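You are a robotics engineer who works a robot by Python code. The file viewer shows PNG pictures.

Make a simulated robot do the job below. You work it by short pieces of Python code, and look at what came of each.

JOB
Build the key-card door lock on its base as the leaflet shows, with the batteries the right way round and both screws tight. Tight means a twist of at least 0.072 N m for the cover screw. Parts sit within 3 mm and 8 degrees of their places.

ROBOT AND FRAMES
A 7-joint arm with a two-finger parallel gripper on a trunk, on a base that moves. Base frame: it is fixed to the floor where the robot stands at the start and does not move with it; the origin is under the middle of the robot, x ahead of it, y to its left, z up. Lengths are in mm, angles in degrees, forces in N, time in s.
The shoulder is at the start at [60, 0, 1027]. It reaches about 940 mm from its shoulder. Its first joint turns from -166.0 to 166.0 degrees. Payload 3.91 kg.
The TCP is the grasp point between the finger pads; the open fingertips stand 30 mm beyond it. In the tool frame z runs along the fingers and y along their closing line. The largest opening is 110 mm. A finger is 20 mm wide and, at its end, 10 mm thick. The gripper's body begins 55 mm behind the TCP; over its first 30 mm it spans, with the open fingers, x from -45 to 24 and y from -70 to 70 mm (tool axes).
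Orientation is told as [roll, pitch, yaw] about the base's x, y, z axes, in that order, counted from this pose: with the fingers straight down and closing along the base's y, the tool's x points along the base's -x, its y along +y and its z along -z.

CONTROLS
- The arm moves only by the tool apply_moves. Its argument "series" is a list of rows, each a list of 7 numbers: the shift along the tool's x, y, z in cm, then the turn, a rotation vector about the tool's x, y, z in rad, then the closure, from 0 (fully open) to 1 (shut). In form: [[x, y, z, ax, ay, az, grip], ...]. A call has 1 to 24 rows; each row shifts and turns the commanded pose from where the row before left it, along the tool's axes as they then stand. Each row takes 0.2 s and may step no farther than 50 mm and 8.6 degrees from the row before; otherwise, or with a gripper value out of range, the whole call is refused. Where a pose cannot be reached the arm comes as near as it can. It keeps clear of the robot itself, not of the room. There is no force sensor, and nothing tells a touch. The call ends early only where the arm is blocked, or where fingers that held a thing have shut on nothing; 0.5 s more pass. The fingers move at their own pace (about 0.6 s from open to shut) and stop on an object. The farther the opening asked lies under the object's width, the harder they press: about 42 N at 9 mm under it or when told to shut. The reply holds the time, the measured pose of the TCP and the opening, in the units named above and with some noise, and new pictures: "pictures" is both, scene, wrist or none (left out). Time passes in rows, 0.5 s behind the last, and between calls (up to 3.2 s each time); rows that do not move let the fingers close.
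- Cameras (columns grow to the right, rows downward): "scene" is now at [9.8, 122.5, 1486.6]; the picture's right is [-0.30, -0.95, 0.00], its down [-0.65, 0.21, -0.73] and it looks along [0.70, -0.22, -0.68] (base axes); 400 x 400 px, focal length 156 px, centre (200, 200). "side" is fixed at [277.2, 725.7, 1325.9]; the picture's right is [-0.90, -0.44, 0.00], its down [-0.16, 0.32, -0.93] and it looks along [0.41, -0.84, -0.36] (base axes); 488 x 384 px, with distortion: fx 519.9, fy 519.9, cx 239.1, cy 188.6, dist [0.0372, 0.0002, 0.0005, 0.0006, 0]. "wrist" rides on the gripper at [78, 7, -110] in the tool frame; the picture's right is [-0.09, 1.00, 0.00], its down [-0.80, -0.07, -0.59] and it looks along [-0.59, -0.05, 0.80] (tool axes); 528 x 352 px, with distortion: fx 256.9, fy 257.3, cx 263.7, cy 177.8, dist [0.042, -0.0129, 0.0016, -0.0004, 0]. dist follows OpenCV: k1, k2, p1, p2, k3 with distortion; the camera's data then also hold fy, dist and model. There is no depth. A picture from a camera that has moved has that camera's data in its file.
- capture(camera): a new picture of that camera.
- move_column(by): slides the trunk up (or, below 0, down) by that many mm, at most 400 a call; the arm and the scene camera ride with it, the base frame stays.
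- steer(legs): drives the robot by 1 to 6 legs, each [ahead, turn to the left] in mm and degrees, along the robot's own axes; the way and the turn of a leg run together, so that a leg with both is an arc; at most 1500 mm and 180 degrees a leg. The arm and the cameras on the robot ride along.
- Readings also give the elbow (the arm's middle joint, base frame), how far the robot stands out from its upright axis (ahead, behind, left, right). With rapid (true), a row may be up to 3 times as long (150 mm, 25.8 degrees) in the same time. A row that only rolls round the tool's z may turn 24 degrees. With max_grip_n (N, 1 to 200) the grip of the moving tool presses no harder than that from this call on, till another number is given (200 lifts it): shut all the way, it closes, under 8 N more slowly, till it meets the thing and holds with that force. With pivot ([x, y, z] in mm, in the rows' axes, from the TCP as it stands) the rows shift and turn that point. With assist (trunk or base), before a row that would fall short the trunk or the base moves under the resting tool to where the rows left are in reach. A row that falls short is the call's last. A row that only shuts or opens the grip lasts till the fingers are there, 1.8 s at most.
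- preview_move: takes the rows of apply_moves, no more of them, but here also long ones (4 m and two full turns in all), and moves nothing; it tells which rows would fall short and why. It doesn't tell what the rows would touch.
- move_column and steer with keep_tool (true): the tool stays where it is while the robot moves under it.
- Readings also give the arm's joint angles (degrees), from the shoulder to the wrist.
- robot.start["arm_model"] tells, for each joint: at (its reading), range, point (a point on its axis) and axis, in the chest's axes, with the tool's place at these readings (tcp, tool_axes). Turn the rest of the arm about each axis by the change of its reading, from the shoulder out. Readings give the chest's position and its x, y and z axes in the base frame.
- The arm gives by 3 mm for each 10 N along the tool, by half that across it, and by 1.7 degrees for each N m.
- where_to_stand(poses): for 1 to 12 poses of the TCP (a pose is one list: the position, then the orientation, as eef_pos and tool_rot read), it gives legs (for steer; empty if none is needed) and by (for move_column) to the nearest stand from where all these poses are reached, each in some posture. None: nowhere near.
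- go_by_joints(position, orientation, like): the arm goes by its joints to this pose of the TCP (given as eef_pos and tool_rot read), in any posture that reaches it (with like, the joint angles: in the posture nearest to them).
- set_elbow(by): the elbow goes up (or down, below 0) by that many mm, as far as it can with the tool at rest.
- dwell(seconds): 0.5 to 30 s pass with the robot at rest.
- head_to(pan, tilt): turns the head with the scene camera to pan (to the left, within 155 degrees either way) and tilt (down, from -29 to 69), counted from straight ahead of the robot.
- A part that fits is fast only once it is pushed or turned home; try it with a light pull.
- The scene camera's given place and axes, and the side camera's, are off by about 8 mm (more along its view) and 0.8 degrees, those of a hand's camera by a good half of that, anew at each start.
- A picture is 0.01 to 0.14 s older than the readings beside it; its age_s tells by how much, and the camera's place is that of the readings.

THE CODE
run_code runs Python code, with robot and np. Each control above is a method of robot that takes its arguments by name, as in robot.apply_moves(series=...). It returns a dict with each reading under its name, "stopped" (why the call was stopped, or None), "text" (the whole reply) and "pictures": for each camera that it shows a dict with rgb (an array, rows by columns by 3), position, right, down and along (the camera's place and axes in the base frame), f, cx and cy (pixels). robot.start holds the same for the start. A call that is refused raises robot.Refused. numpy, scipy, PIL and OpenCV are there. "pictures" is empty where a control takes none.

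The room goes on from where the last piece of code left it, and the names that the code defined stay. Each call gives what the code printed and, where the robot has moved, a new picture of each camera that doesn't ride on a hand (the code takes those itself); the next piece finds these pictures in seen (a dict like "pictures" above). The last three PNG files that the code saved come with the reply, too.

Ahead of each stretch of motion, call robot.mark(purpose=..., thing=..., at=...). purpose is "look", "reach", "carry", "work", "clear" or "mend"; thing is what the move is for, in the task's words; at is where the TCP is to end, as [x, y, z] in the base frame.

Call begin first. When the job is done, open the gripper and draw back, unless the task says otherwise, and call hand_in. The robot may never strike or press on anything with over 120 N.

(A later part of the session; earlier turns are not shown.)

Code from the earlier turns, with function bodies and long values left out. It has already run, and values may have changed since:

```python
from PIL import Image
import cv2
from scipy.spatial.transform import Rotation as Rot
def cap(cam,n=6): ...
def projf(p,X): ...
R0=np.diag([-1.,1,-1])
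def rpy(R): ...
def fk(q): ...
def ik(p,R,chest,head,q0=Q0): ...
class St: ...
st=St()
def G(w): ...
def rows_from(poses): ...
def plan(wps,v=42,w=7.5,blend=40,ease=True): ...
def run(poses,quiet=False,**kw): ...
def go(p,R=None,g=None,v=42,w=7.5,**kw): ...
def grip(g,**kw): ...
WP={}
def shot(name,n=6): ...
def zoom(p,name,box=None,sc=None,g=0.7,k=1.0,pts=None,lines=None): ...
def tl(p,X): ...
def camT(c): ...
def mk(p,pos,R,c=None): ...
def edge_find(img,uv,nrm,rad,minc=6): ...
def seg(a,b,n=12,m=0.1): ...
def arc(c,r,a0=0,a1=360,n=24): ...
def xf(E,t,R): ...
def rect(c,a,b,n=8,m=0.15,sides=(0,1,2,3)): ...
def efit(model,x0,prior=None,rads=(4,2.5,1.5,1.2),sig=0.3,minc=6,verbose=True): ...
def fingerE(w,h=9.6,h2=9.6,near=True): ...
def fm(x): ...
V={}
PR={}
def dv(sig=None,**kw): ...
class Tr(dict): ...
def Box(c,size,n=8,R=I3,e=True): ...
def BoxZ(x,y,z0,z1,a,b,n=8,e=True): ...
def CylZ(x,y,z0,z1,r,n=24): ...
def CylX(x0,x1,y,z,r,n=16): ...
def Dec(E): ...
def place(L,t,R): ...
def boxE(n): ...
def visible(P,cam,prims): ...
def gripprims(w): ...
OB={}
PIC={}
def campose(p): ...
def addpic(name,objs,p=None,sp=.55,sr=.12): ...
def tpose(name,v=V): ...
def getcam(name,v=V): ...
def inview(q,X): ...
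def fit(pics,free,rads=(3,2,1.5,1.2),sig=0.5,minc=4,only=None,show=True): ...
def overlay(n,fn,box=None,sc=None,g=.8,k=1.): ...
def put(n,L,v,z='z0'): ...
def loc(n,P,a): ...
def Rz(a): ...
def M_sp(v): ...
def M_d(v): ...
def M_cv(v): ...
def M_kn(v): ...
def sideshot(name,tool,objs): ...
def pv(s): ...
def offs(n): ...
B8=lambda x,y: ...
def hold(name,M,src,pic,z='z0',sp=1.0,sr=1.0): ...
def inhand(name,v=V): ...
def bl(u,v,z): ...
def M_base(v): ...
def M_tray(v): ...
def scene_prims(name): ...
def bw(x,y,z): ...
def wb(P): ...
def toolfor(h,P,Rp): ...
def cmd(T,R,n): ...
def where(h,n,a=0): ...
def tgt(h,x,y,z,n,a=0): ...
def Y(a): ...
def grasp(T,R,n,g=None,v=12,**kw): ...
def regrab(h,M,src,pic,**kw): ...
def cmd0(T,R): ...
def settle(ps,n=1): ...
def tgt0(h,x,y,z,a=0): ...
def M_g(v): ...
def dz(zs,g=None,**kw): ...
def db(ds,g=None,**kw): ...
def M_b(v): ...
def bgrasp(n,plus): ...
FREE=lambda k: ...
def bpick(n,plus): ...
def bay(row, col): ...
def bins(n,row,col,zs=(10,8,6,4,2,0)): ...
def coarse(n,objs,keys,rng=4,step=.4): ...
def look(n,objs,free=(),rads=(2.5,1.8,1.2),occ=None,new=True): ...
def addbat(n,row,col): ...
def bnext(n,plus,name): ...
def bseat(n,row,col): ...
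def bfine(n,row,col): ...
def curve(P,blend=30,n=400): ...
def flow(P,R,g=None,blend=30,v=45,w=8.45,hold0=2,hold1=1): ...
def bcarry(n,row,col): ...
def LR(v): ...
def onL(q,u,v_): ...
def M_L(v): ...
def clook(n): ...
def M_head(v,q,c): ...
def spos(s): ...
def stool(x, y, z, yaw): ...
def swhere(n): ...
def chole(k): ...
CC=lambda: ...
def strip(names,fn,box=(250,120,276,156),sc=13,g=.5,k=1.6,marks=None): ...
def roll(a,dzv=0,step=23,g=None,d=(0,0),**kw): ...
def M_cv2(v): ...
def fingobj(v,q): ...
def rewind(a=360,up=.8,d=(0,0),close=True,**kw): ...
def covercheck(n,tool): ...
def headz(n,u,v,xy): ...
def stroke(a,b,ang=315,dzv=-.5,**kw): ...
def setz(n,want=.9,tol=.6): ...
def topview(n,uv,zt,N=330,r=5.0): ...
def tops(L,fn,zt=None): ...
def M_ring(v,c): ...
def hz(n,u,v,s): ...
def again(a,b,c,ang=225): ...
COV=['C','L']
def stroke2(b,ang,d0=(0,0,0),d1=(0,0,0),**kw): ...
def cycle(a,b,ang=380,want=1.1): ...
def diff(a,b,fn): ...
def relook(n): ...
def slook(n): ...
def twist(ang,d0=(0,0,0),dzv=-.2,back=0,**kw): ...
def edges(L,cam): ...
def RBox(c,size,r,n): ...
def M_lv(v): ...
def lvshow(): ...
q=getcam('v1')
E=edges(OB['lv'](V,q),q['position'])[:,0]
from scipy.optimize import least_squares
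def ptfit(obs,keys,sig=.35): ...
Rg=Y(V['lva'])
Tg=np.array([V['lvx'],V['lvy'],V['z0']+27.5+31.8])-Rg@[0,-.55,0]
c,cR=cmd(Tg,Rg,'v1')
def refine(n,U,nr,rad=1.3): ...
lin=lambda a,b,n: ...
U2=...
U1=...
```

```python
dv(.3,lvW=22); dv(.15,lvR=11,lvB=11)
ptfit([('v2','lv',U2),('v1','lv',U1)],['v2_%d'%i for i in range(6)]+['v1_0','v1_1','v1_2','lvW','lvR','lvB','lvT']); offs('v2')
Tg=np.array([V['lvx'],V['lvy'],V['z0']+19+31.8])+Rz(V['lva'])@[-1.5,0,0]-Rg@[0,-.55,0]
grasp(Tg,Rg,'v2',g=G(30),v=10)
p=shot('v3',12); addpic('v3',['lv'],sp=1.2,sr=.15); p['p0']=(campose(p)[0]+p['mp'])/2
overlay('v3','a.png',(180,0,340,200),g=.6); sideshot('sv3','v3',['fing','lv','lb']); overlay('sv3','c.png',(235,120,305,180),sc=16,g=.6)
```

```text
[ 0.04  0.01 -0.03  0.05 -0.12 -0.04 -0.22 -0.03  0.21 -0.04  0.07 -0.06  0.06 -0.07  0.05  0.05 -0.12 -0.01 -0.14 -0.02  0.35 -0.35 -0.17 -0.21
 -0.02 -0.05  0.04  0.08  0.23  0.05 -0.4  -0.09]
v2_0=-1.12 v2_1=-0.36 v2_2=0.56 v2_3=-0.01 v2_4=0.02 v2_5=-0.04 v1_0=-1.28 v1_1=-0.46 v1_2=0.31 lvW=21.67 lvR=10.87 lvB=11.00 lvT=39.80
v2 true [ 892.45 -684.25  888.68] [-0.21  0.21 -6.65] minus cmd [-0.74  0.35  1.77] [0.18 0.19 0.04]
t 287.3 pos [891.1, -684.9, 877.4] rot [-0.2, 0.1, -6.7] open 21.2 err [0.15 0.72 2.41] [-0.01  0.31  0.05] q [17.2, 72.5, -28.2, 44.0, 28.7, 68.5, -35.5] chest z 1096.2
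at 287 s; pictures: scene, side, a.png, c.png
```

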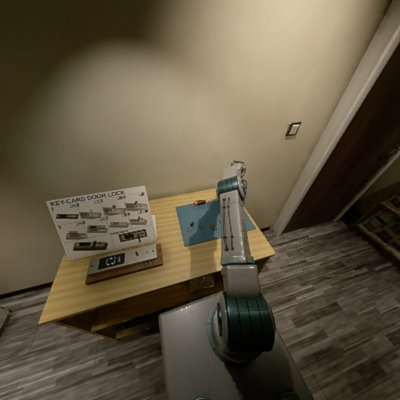

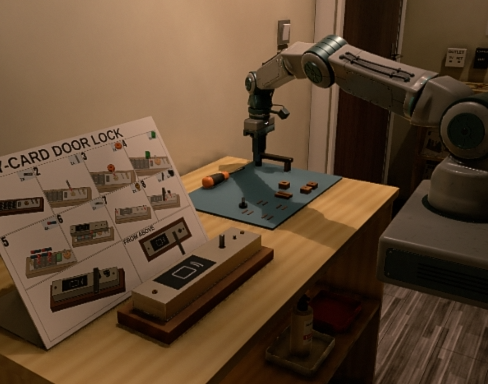

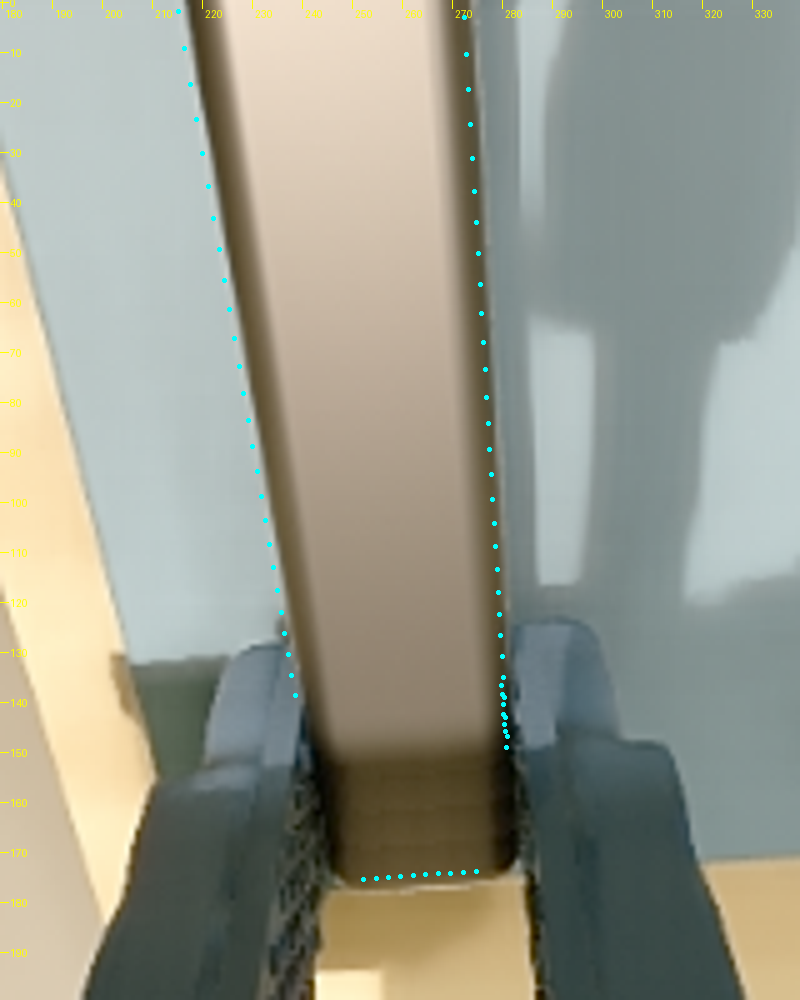

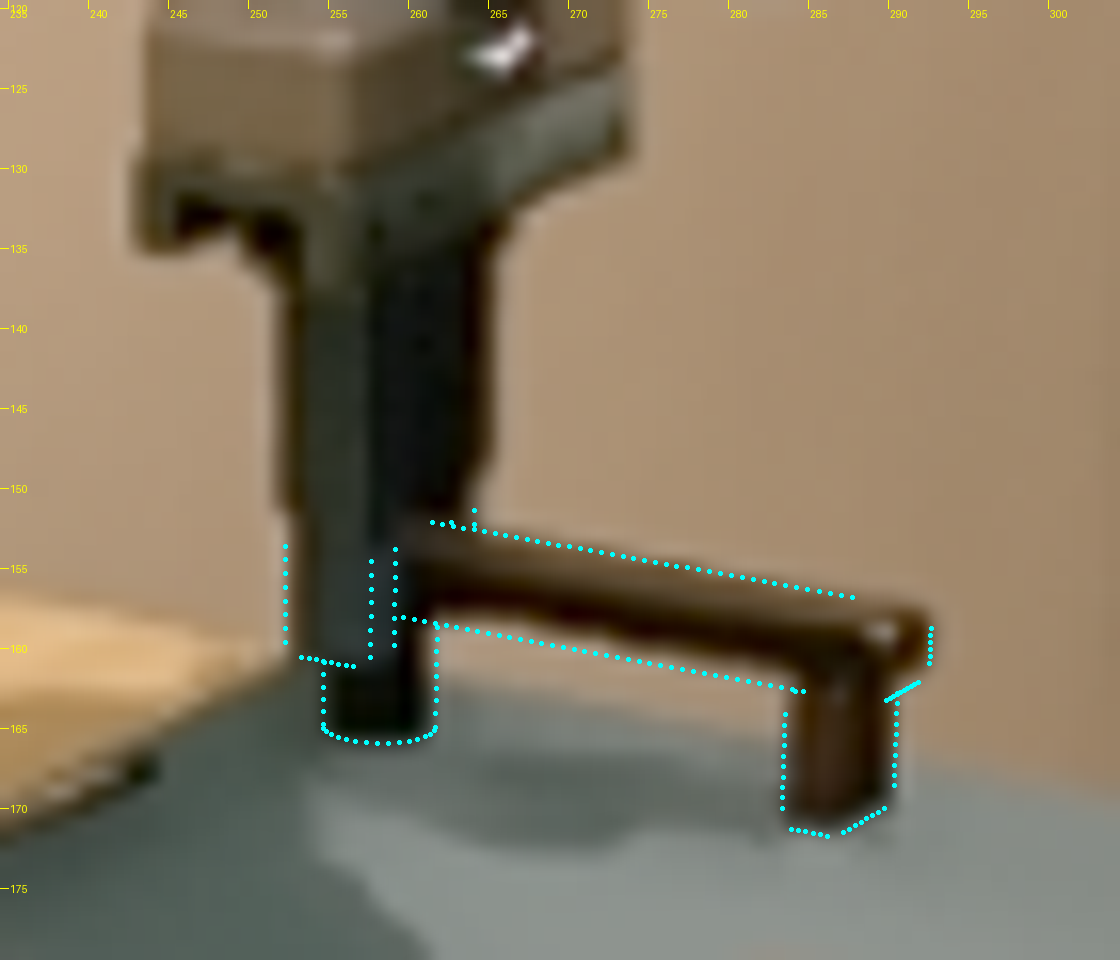

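```python
def lvpts(n):
    return np.r_[refine(n,lin((217,4),(236.4,115),8),(1,0),1.6),refine(n,lin((274.4,4),(281,115),8),(1,0),1.6),refine(n,lin((253,176.6),(274,175.2),5),(0,1),1.6)]
U3=lvpts('v3')
ptfit([('v3','lv',U3)],['v3_%d'%i for i in range(6)]); offs('v3')
hold('Hv',M_lv,'lv','v3'); t,R=inhand('Hv'); print(t,np.degrees(Rot.from_matrix(R0@R).as_rotvec()))
st.off=np.array([.6,-1.2,1.0])
c,cR=tgt0('Hv',0,-42,67,a=-1.5)
robot.mark(purpose='carry',thing='lever handle',at=[float(x) for x in toolfor('Hv',bw(0,0,30.5),Rz(V['Ba']))[0]])
run(settle(flow([st.p+[-2,2,34],c],cR,blend=[(20,70)])))
p=shot('v4',12); addpic('v4',COV+['pin'],sp=1.2,sr=.15); p['p0']=(campose(p)[0]+p['mp'])/2; PIC['v4']['occ']=['S','Hv']
coarse('v4',COV,['v4_0','v4_1']); fit(['v4'],['v4_*'],rads=(2.5,1.8,1.2)); offs('v4'); where('Hv','v4')
PIC['v4']['objs']+=['S','Hv']; PIC['v4']['occ']=[]
overlay('v4','a.png'); sideshot('sv4','v4',['fing','Hv','C','S','pin']); overlay('sv4','c.png',(200,180,310,260),sc=12,g=.6)
print((lvpts('v4')-U3).round(2).T)
```

```text
[-0.15  0.26  0.05 -0.17  0.11  0.01 -0.22 -0.21  0.14 -0.16 -0.09  0.11  0.07  0.02 -0.02  0.19  0.09  0.37 -0.23  0.17 -0.31]
v3_0=-1.60 v3_1=-0.43 v3_2=0.22 v3_3=0.01 v3_4=0.02 v3_5=-0.03
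v3 true [ 889.9  -685.12  876.85] [-0.16  0.2  -6.7 ] minus cmd [-1.05  0.5   1.86] [0.04 0.41 0.05]
[-2.01 -0.53 50.88] [ 0.16 -0.2  -0.  ]
t 291.3 pos [684.5, -94.0, 966.3] rot [0.0, 0.3, -8.3] open 21.2 err [-0.34  3.2   2.75] [ 0.23 -0.01  0.14] q [-61.2, 30.9, -34.2, 113.9, 25.4, 42.9, 15.6] chest z 1095.4
v4/C:169,0.15 v4/L:56,0.18
v4_0=0.97(0.13) v4_1=0.73(0.20) v4_2=0.78(0.18) v4_3=0.05(0.09) v4_4=0.02(0.08) v4_5=0.03(0.03)
v4 true [685.43 -93.03 967.01] [ 0.    0.38 -8.23] minus cmd [0.58 4.17 3.46] [0.24 0.07 0.22]
Hv in base coords [ -0.82 -36.51  69.45] rot [ 0.17  0.17 -1.2 ]
[[ 0.12  0.25  0.25  0.12  0.    0.   -0.25 -0.12  0.62  0.25  0.38  0.    0.75  0.12  0.12  0.38  0.    0.    0.    0.    0.  ]
 [ 0.    0.    0.    0.    0.    0.    0.    0.    0.    0.    0.    0.    0.    0.    0.    0.    0.38  0.25  1.    0.25  0.88]]
at 291 s; pictures: scene, side, a.png, c.png
```

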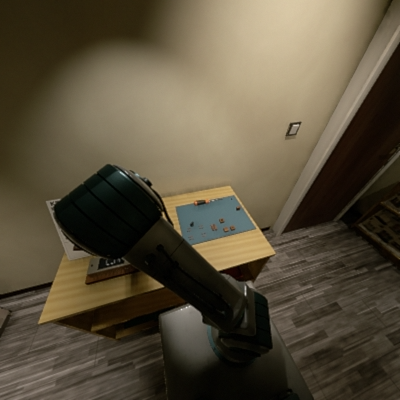

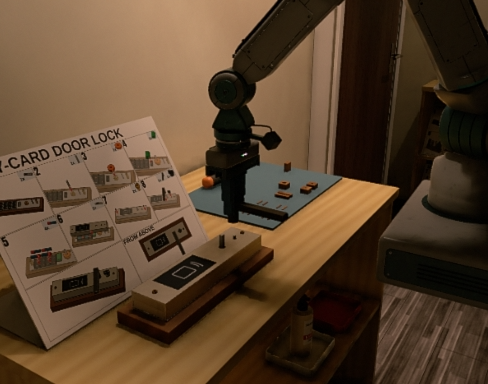

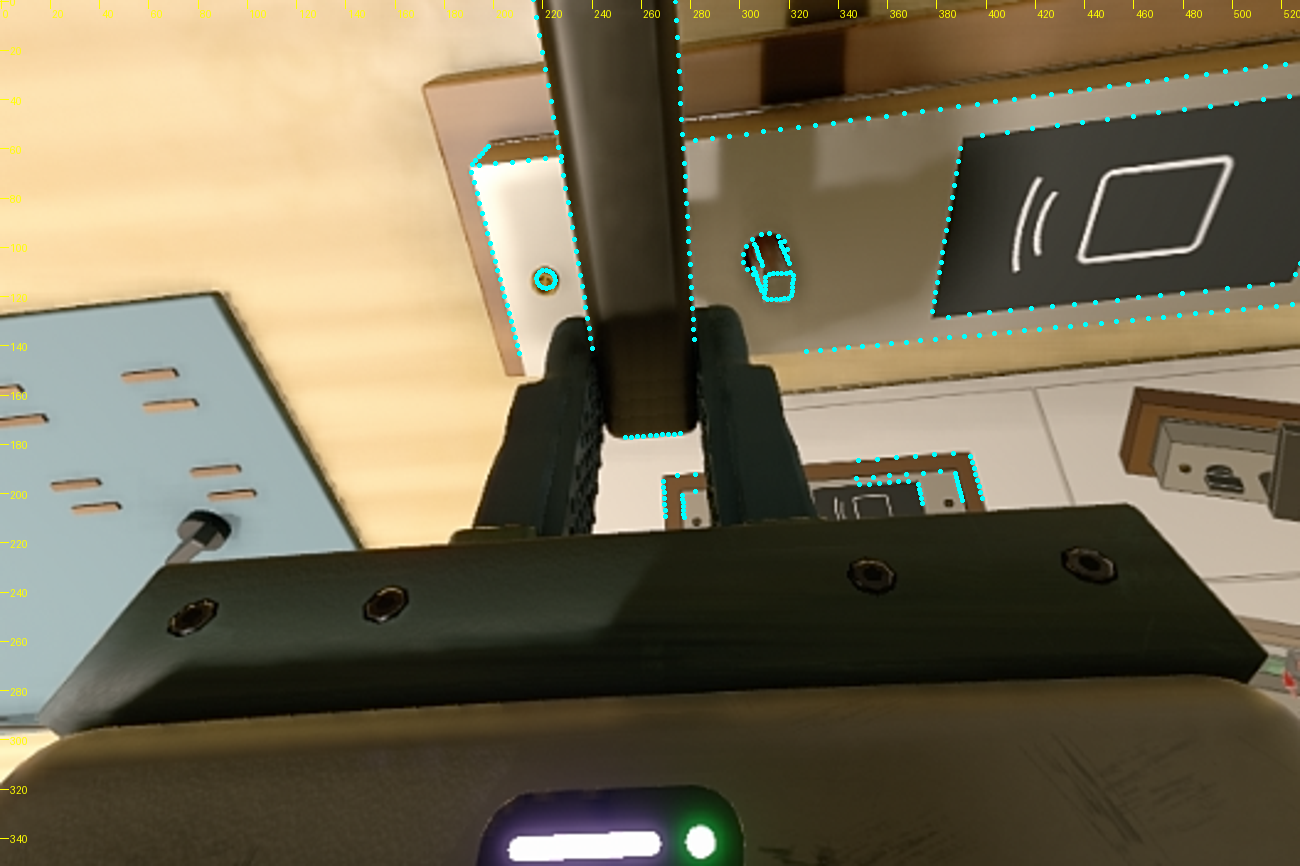

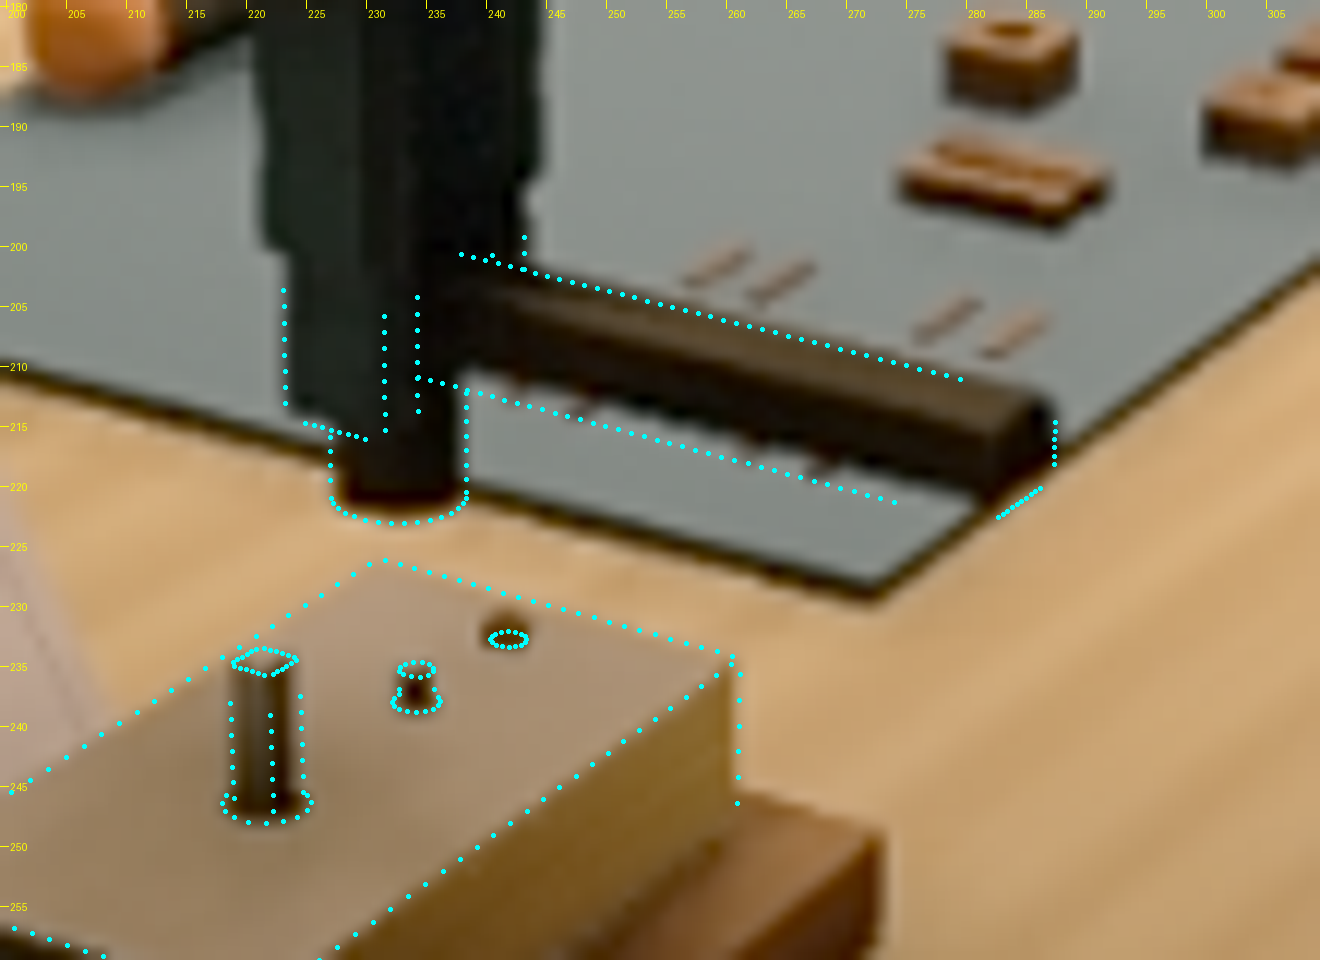

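```python
dv(1,lvN=28.5); WP['v4']['rgb']=cap('wrist',20)['rgb']
fit(['v4'],['Sx','Sy','Srx','Sry','Sa'],only=['S'],rads=(1.5,1.2,1.0))
def stop_(): return np.array([V['Sx'],V['Sy'],6])+cv2.Rodrigues(np.radians([V['Srx'],V['Sry'],V['Sa']]))[0]@[0,0,V['ST']-6]
print('spindle top',stop_())
fit(['v4','sv4'],['Sx','Sy','Srx','Sry','Sa'],only=['S'],rads=(1.2,1.0)); print('spindle top',stop_())
fit(['v4','sv4'],['Hv_*','lvN','lvF'],only=['Hv'],rads=(1.5,1.2,1.0)); where('Hv','v4')
zoom(WP['v4'],'t1.png',(295,88,330,128),18,.55,1.3); overlay('v4','t2.png',(295,88,330,128),18,.55,1.3)
Image.fromarray(np.hstack([np.array(Image.open(f)) for f in ['t1.png','t2.png']])).save('a.png')
overlay('sv4','c.png',(200,180,310,260),sc=12,g=.6)
```

```text
v4/S:43,0.21
Sa=1.65(1.44) Srx=-1.50(0.61) Sry=0.10(1.01) Sx=0.34(0.84) Sy=-0.79(0.46)
spindle top [ 0.41  0.48 54.77]
v4/S:43,0.17 sv4/S:39,0.27
Sa=1.45(1.34) Srx=-1.28(0.52) Sry=-0.63(0.73) Sx=1.04(0.57) Sy=-0.59(0.38)
spindle top [ 0.49  0.49 54.77]
v4/Hv:60,0.14 sv4/Hv:107,0.24
Hv_0=-1.97(0.18) Hv_1=-0.71(0.43) Hv_2=50.78(0.18) Hv_3=0.14(0.67) Hv_4=0.67(0.28) Hv_5=0.24(0.13) lvF=113.57(0.67) lvN=28.23(0.40)
Hv in base coords [ -0.86 -36.69  69.55] rot [ 0.03  0.84 -1.44]
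at 291 s; pictures: t2.png, a.png, c.png
```

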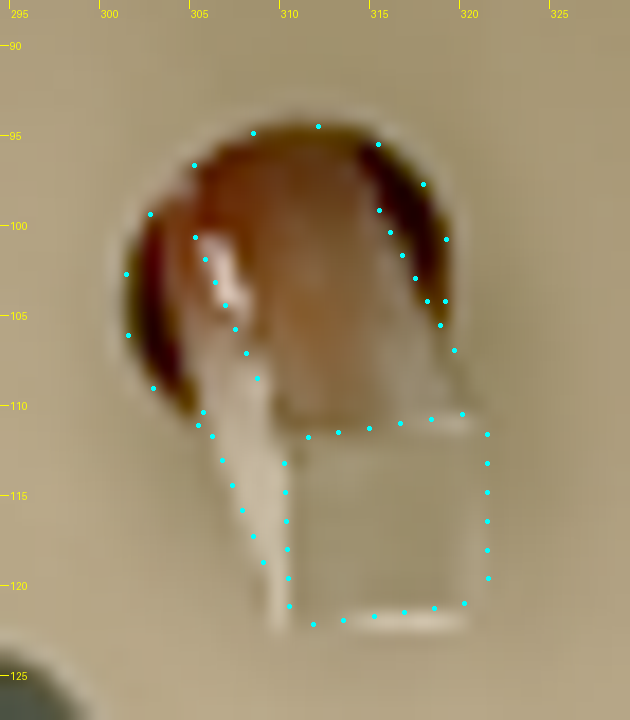

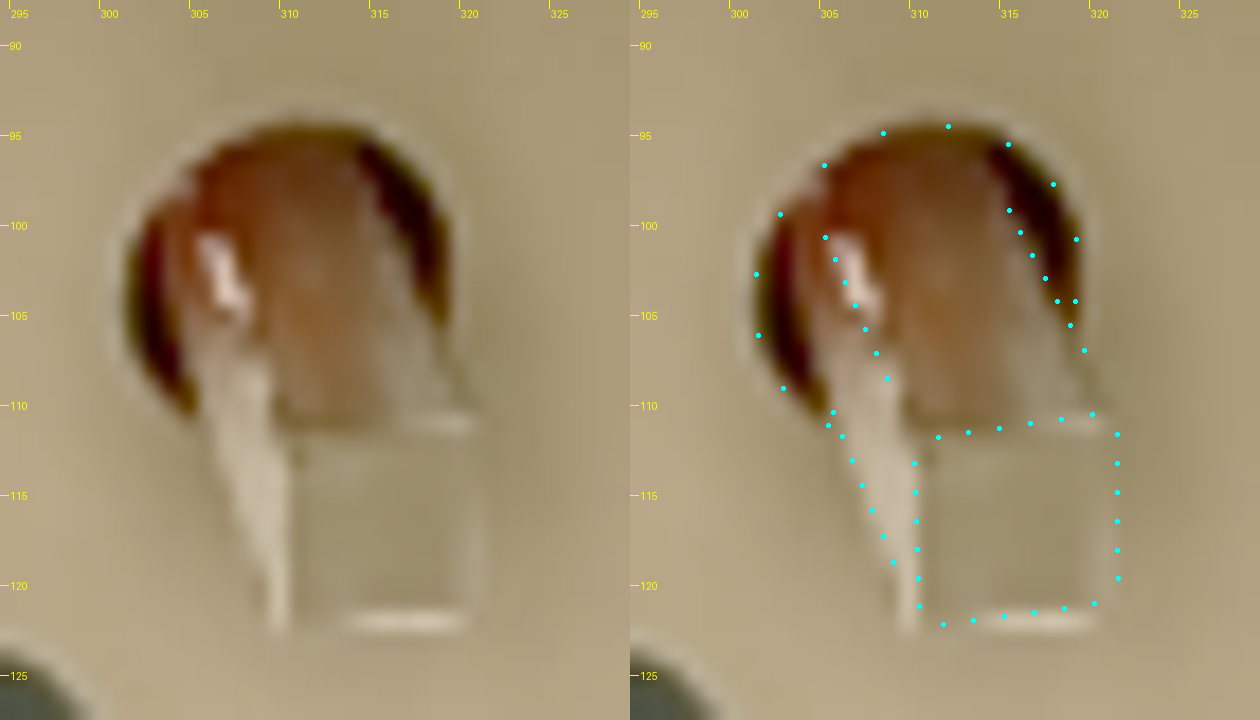

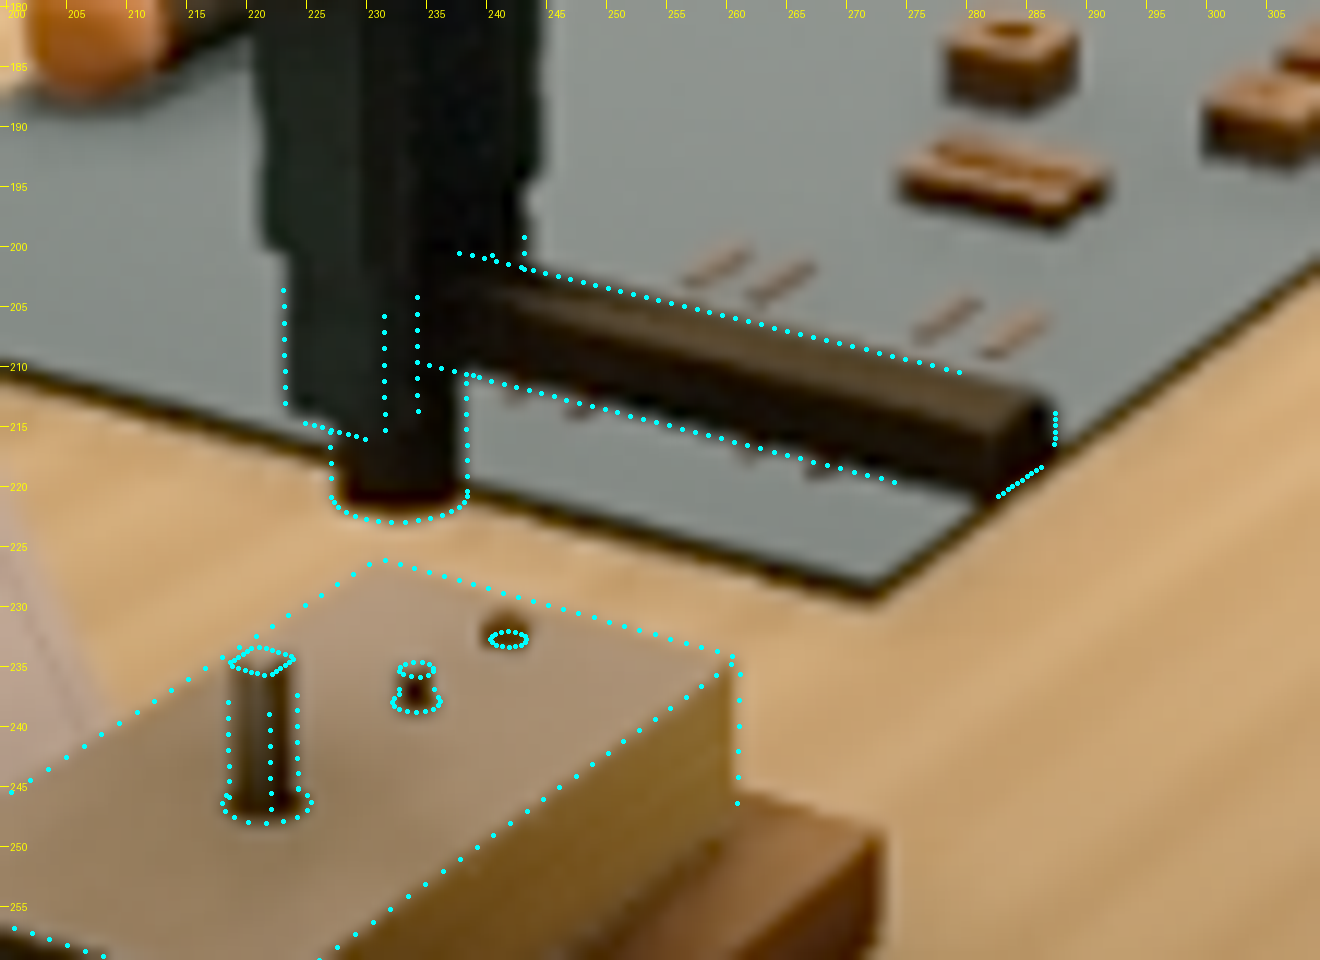

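```python
V['Hv_4']=.3; V['Hv_3']=0; V['Hv_1']=-.6
def vlook(n,h='Hv',a=0,occ=('S',)):
    p=shot(n,8); addpic(n,list(COV),sp=1.2,sr=.15); p['p0']=(campose(p)[0]+p['mp'])/2; PIC[n]['occ']=[h,*occ]
    coarse(n,COV,[n+'_0',n+'_1']); fit([n],[n+'_*'],rads=(2.5,1.8,1.2),show=False); offs(n); return where(h,n,a)
c,cR=tgt('Hv',.4,.3,58.5,'v4',a=-1.2)
run(settle(flow([c+[0,0,5],c],cR,blend=[(14,4)],v=22,hold0=0)))
P=vlook('v5'); sideshot('sv5','v5',['fing','Hv','C','S','pin']); overlay('sv5','c.png',(200,200,290,260),sc=14,g=.6)
```

```text
t 292.5 pos [689.5, -59.2, 954.4] rot [-0.1, -0.1, -8.4] open 21.2 err [-0.71  1.35  1.92] [ 0.3   0.05 -0.2 ] q [-62.7, 34.5, -32.7, 109.7, 26.2, 43.3, 19.1] chest z 1095.4
v5 true [691.45 -59.19 955.67] [-0.26 -0.12 -8.29] minus cmd [1.24 1.36 3.18] [ 0.14  0.05 -0.09]
Hv in base coords [ 1.41 -2.5  58.23] rot [-0.09 -0.03 -1.51]
at 293 s; pictures: scene, side, c.png
```

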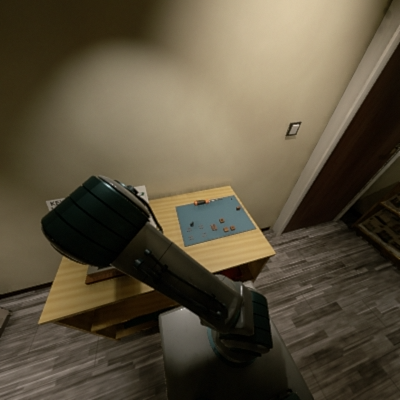

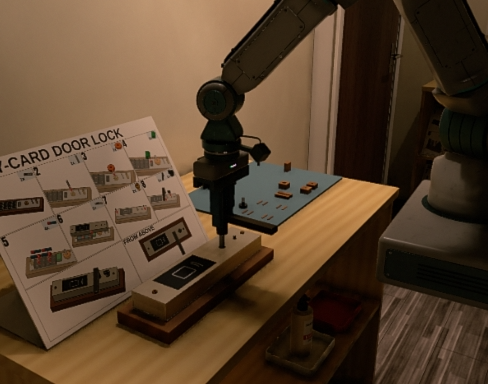

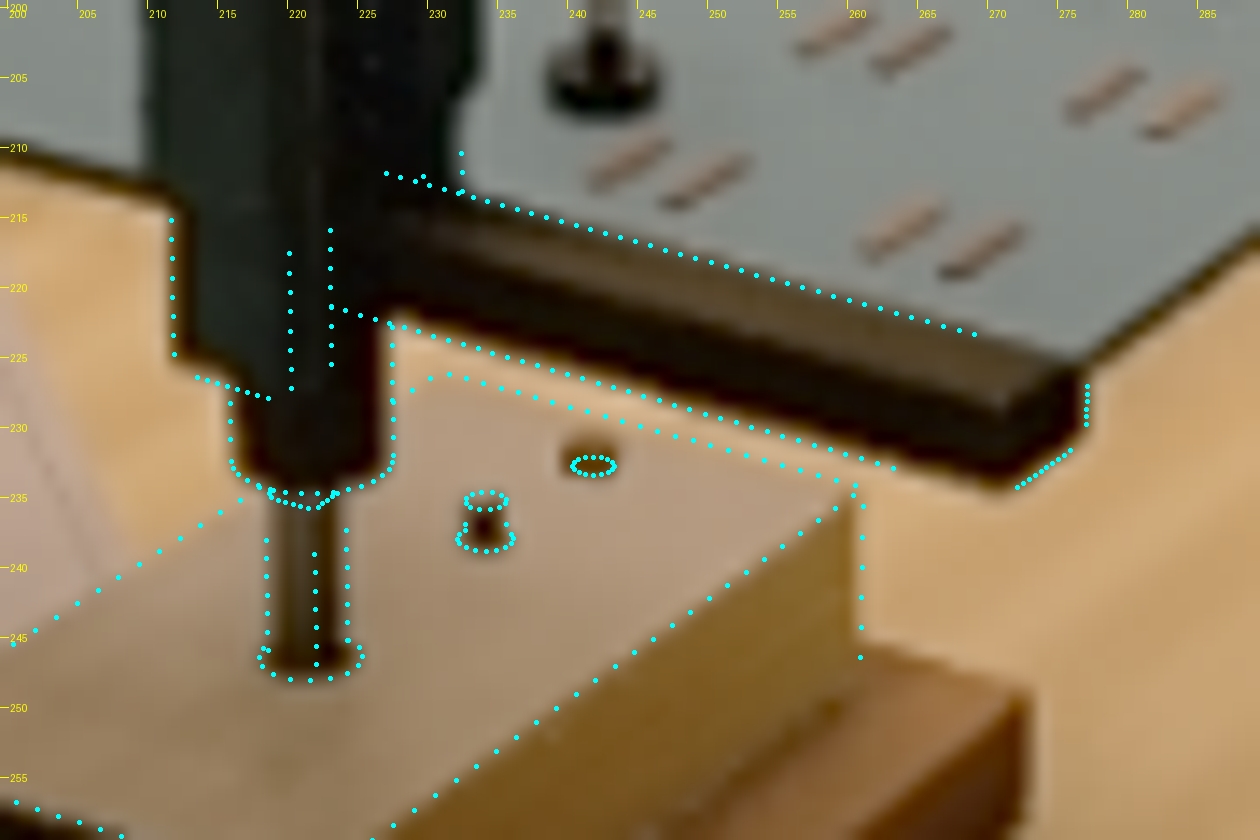

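```python
c,cR=tgt('Hv',.3,.3,57,'v5',a=-1.3)
run([(c,cR,1.0)]*2); P=vlook('v6')
```

```text
t 293.1 pos [691.0, -55.6, 954.1] rot [-0.1, -0.1, -8.4] open 21.2 err [1.54 2.13 2.84] [ 0.2   0.04 -0.41] q [-62.9, 34.7, -32.7, 109.5, 26.2, 43.4, 19.4] chest z 1095.4
v6 true [691.16 -56.1  955.06] [-0.25 -0.07 -8.33] minus cmd [1.7  1.63 3.8 ] [ 0.06  0.09 -0.35]
Hv in base coords [ 0.69  0.54 57.62] rot [-0.09  0.03 -1.55]
at 293 s; pictures: scene, side
```

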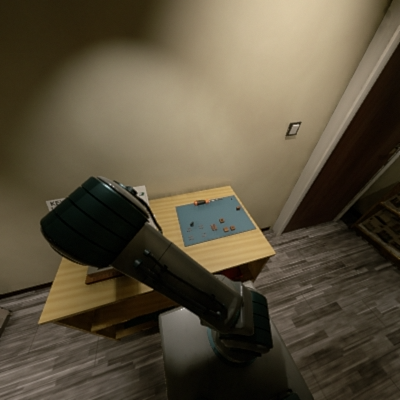

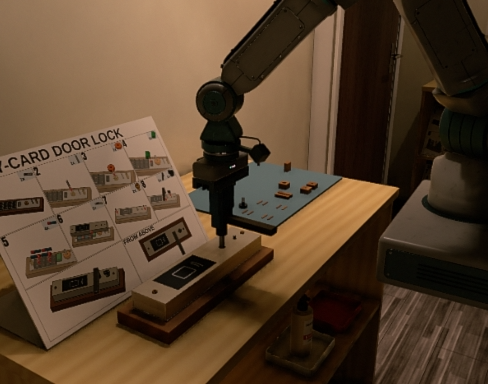

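```python
db([(-.2,-.1,-2.5),(-.2,-.1,-5),(-.2,-.1,-8),(-.2,-.1,-8)]); P=vlook('v7')
print((lvpts('v7')[-5:]-U3[-5:]).round(2).T)
sideshot('sv7','v7',['fing','Hv','C','S','pin']); overlay('sv7','c.png',(200,200,290,260),sc=14,g=.6)
```

```text
t 294.0 pos [689.1, -58.2, 945.6] rot [-0.1, -0.1, -8.4] open 21.2 err [-0.15 -0.39  2.34] [ 0.2   0.04 -0.41] q [-63.3, 35.9, -33.3, 110.1, 28.1, 42.4, 17.7] chest z 1096.2
v7 true [690.67 -57.18 946.5 ] [-0.22 -0.13 -8.29] minus cmd [1.43 0.63 3.24] [ 0.08  0.03 -0.31]
Hv in base coords [ 0.4  -0.57 49.05] rot [-0.06 -0.03 -1.51]
[[ 27.4    0.     0.     0.     0.  ]
 [-62.38   0.25   1.     0.25   0.88]]
at 294 s; pictures: scene, side, c.png
```

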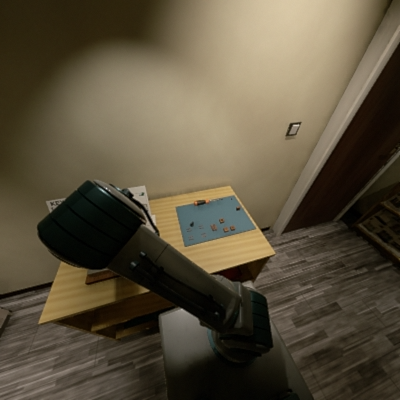

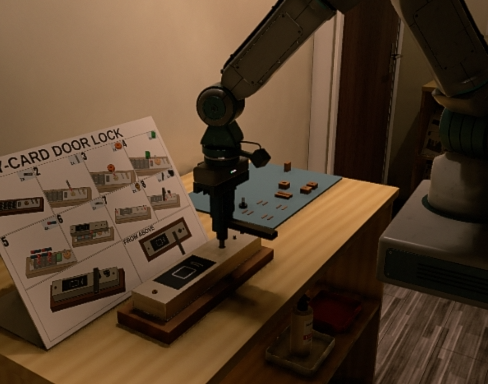

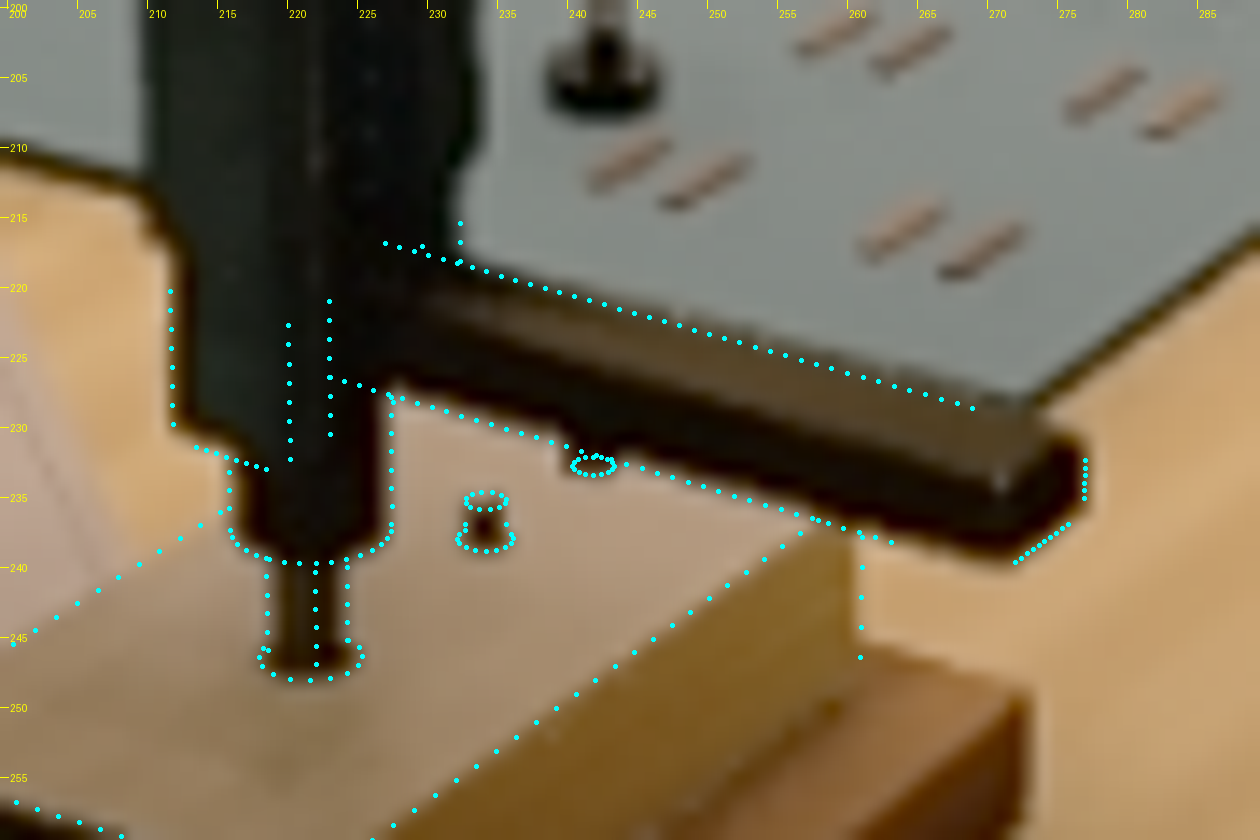

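```python
c,cR=tgt('Hv',.2,0,29.5,'v7',a=-.3)
run(settle(plan([(c,cR,1.0)],v=6))); P=vlook('v8')
sideshot('sv8','v8',['fing','Hv','C','S','pin']); overlay('sv8','c.png',(200,200,290,260),sc=14,g=.6)
```

```text
t 295.4 pos [690.4, -57.2, 928.8] rot [-0.2, 0.0, -7.1] open 21.2 err [1.28 0.11 5.09] [ 0.06  0.13 -0.33] q [-61.9, 37.6, -31.5, 110.2, 29.2, 40.4, 15.7] chest z 1096.2
v8 true [690.64 -56.91 928.55] [-0.16 -0.03 -7.06] minus cmd [1.52 0.41 4.84] [ 0.09  0.09 -0.28]
Hv in base coords [ 0.26 -0.2  31.1 ] rot [ 0.    0.06 -0.27]
at 295 s; pictures: scene, side, c.png
```

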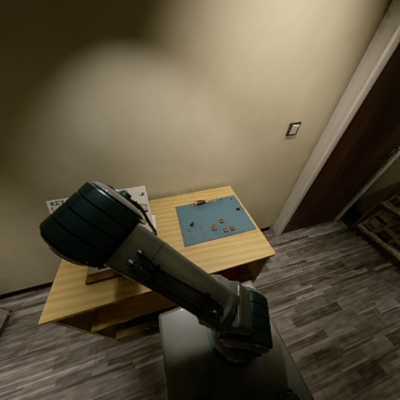

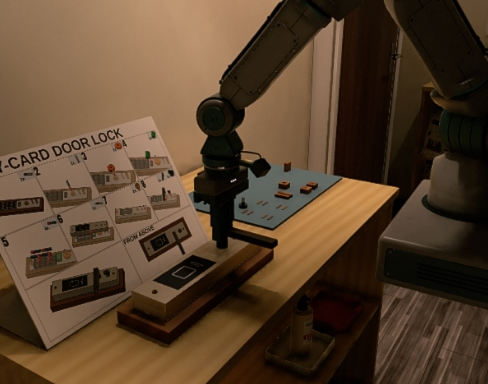

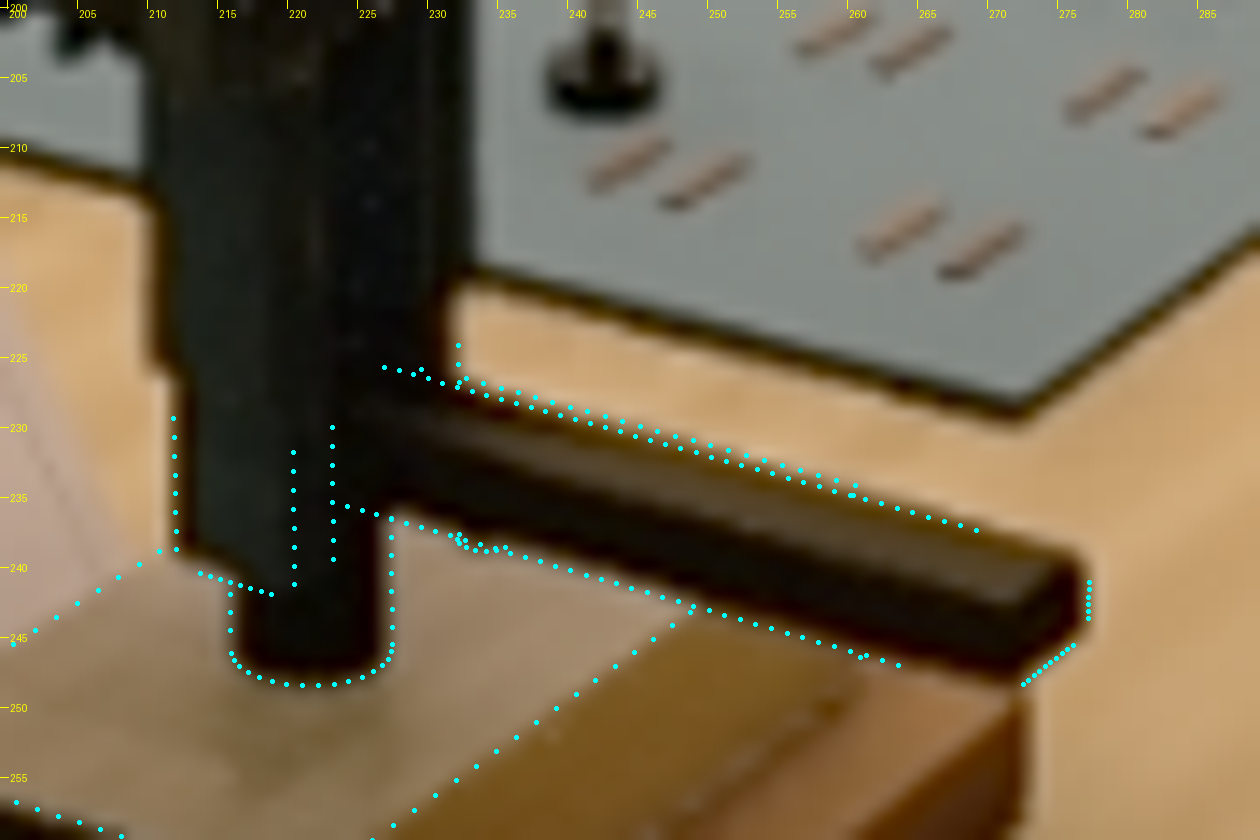

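```python
robot.mark(purpose='work',thing='lever handle',at=[690.6,-56.9,928.0])
dz([-2.5,-5,-7,-7]); P=vlook('v9')
sideshot('sv9','v9',['fing','Hv','C','S','pin']); overlay('sv9','c.png',(200,200,290,260),sc=14,g=.6)
for n in ['v4','v8','v9']: print(n,refine(n,lin((253,177),(274,175.6),8),(0,1),2.5)[:,1].mean())
```

```text
t 296.2 pos [690.4, -57.2, 928.8] rot [-0.1, -0.1, -7.1] open 21.2 err [ 1.28  0.11 12.09] [ 0.14  0.02 -0.33] q [-61.7, 37.8, -31.4, 110.0, 29.2, 40.4, 15.7] chest z 1096.6
v9 true [690.83 -57.09 928.22] [-0.11 -0.1  -7.06] minus cmd [ 1.72  0.22 11.51] [ 0.13  0.01 -0.28]
Hv in base coords [ 0.54 -0.32 30.78] rot [ 0.05 -0.01 -0.27]
v4 177.09687499999998
v8 177.11249999999998
v9 177.12812499999998
at 296 s; pictures: scene, side, c.png
```

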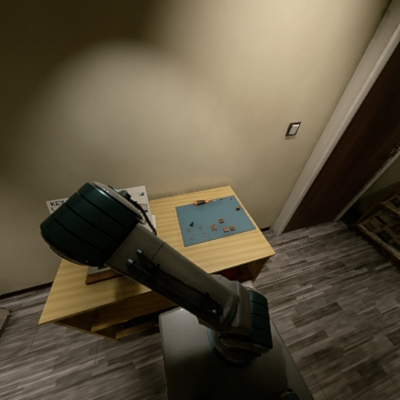

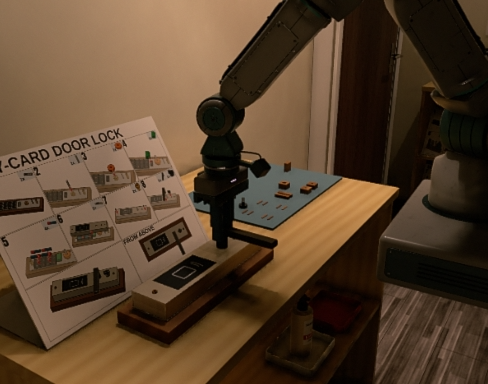

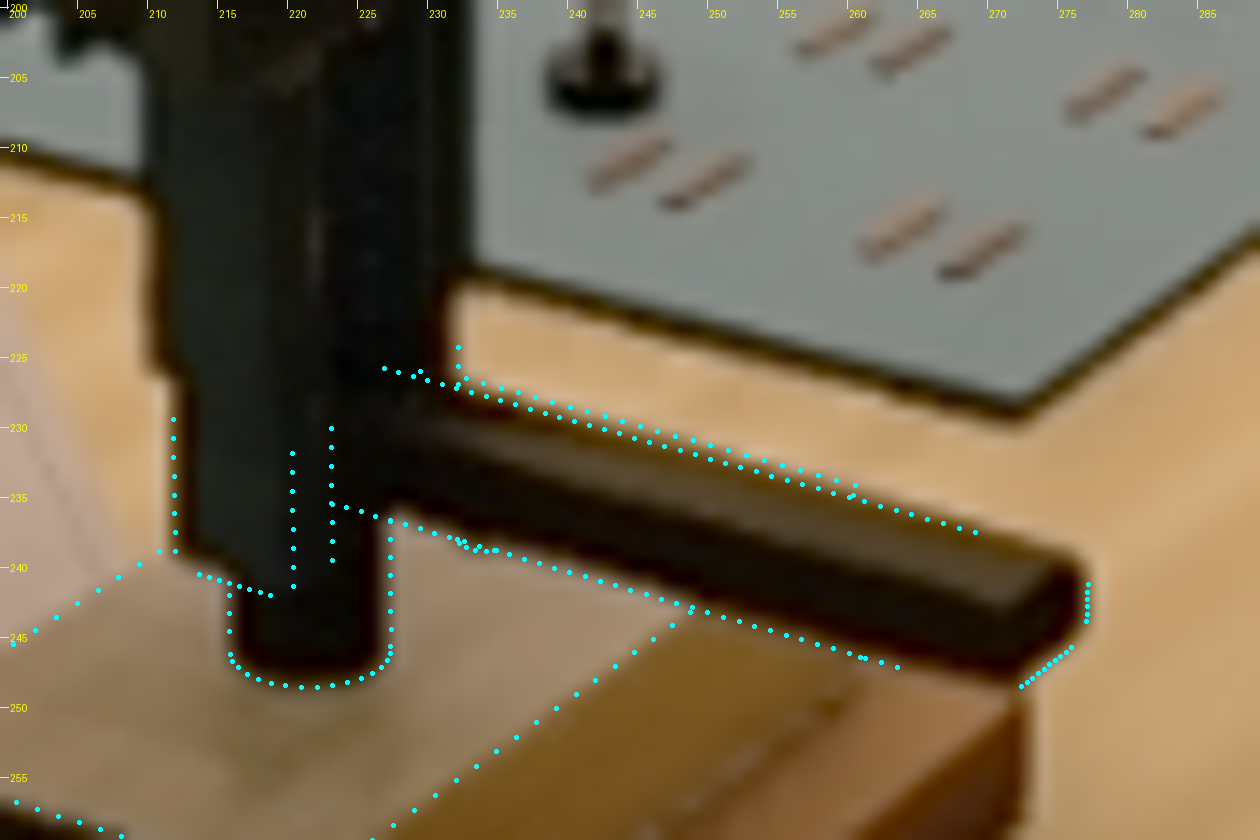

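```python
dz([4,8,10,10]); P=vlook('v10')
sideshot('sv10','v10',['fing','Hv','C','S','pin'])
def shift(a,b,box):
    A=a['rgb'].mean(-1)[box[1]:box[3],box[0]:box[2]].astype(np.float32);B=b['rgb'].mean(-1)[box[1]:box[3],box[0]:box[2]].astype(np.float32)
    return cv2.findTransformECC(A,B,np.eye(2,3,dtype=np.float32),cv2.MOTION_TRANSLATION,(3,100,1e-6),None,1)[1][:,2]
for a,b in [('sv8','sv9'),('sv9','sv10')]:
    print(a,b,'lever px',shift(PIC[a]['p'],PIC[b]['p'],(208,228,230,254)),'board px',shift(PIC[a]['p'],PIC[b]['p'],(235,251,278,290)))
```

```text
t 297.1 pos [690.4, -57.2, 928.8] rot [-0.1, -0.1, -7.1] open 21.2 err [1.28 0.11 2.09] [ 0.14  0.02 -0.33] q [-61.7, 37.4, -31.3, 110.3, 29.1, 40.2, 15.7] chest z 1096.7
v10 true [690.86 -57.08 928.26] [-0.11 -0.1  -7.05] minus cmd [1.74 0.24 1.55] [ 0.14  0.02 -0.27]
Hv in base coords [ 0.56 -0.3  30.81] rot [ 0.05 -0.   -0.27]
sv8 sv9 lever px [-0.03  0.08] board px [ 0.03 -0.01]
sv9 sv10 lever px [-0.   -0.01] board px [ 0.02 -0.03]
at 297 s; pictures: scene, side
```

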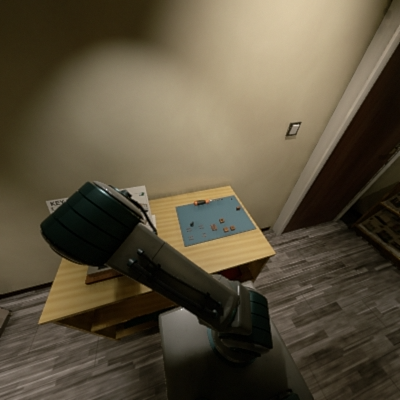

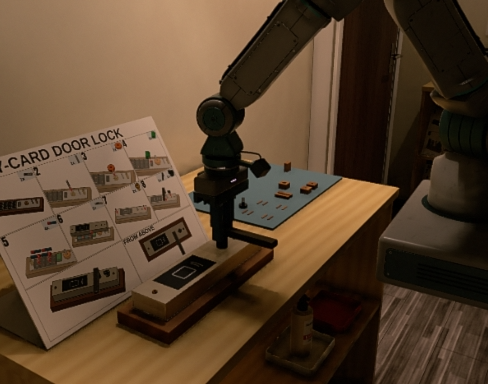

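```python
for n in ['h3','h4','h5','h6','h7','h8','h9','d5','d6','d7','d8','g4','g5','g6','g7','b3e','b3f','b3g','b3h','c6','c7','c8','c9','v6','v7','v8','v9','v10']:
    if n in PIC:
        t,R=tpose(n); print(n,'cmd %.1f true %.1f diff %.1f read %.1f open %.1f'%(WP[n]['cp'][2],t[2],t[2]-WP[n]['cp'][2],WP[n]['mp'][2],WP[n]['open']))
```

```text
h3 cmd 919.8 true 922.2 diff 2.4 read 920.0 open 6.8
h4 cmd 909.8 true 914.4 diff 4.7 read 914.2 open 6.8
h5 cmd 906.3 true 914.4 diff 8.1 read 914.1 open 6.8
h6 cmd 915.6 true 915.7 diff 0.2 read 916.9 open 6.8
h7 cmd 917.1 true 916.8 diff -0.2 read 917.1 open 6.8
h8 cmd 914.5 true 916.6 diff 2.1 read 915.1 open 6.8
h9 cmd 912.8 true 914.4 diff 1.7 read 914.6 open 6.8
d5 cmd 883.4 true 890.1 diff 6.7 read 889.8 open 38.3
d6 cmd 889.0 true 890.2 diff 1.1 read 889.3 open 38.3
d7 cmd 889.0 true 890.2 diff 1.2 read 889.2 open 38.3
d8 cmd 889.0 true 890.1 diff 1.1 read 889.1 open 46.4
g4 cmd 886.6 true 891.2 diff 4.7 read 890.9 open 38.6
g5 cmd 880.1 true 887.1 diff 7.0 read 887.8 open 38.6
g6 cmd 876.1 true 887.0 diff 10.9 read 887.8 open 38.6
g7 cmd 886.8 true 887.0 diff 0.2 read 887.9 open 38.6
b3e cmd 881.5 true 886.6 diff 5.1 read 886.0 open 12.8
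b3f cmd 878.5 true 882.9 diff 4.4 read 883.4 open 12.8
b3g cmd 873.0 true 882.0 diff 9.0 read 882.2 open 12.8
b3h cmd 883.5 true 882.2 diff -1.4 read 882.4 open 12.8
c6 cmd 894.6 true 895.0 diff 0.4 read 894.7 open 71.7
c7 cmd 887.1 true 889.1 diff 2.0 read 887.1 open 71.7
c8 cmd 879.1 true 885.6 diff 6.5 read 884.2 open 71.7
c9 cmd 883.1 true 884.3 diff 1.2 read 883.4 open 85.7
v6 cmd 951.3 true 955.1 diff 3.8 read 954.1 open 21.2
v7 cmd 943.3 true 946.5 diff 3.2 read 945.6 open 21.2
v8 cmd 923.7 true 928.5 diff 4.8 read 928.8 open 21.2
v9 cmd 916.7 true 928.2 diff 11.5 read 928.8 open 21.2
v10 cmd 926.7 true 928.3 diff 1.6 read 928.8 open 21.2
at 297 s; pictures: none, as the robot has not moved
```

```python
dz([1.6,1.6]); P=vlook('v11')
sideshot('sv11','v11',['fing','Hv','C','S','pin'])
for a,b in [('sv9','sv11')]:
    print(a,b,'lever px',shift(PIC[a]['p'],PIC[b]['p'],(208,228,230,254)),'board px',shift(PIC[a]['p'],PIC[b]['p'],(235,251,278,290)))
```

```text
t 297.6 pos [690.3, -57.2, 928.8] rot [0.0, -0.1, -7.1] open 21.2 err [1.18 0.11 0.49] [ 0.24  0.   -0.33] q [-61.8, 37.4, -31.3, 110.4, 29.0, 40.1, 15.8] chest z 1096.8
v11 true [690.86 -57.11 928.24] [-0.1  -0.1  -7.04] minus cmd [ 1.75  0.2  -0.07] [ 0.14  0.01 -0.27]
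Hv in base coords [ 0.58 -0.33 30.79] rot [ 0.06 -0.01 -0.26]
sv9 sv11 lever px [ 0. -0.] board px [ 0.01 -0.01]
at 298 s; pictures: scene, side
```

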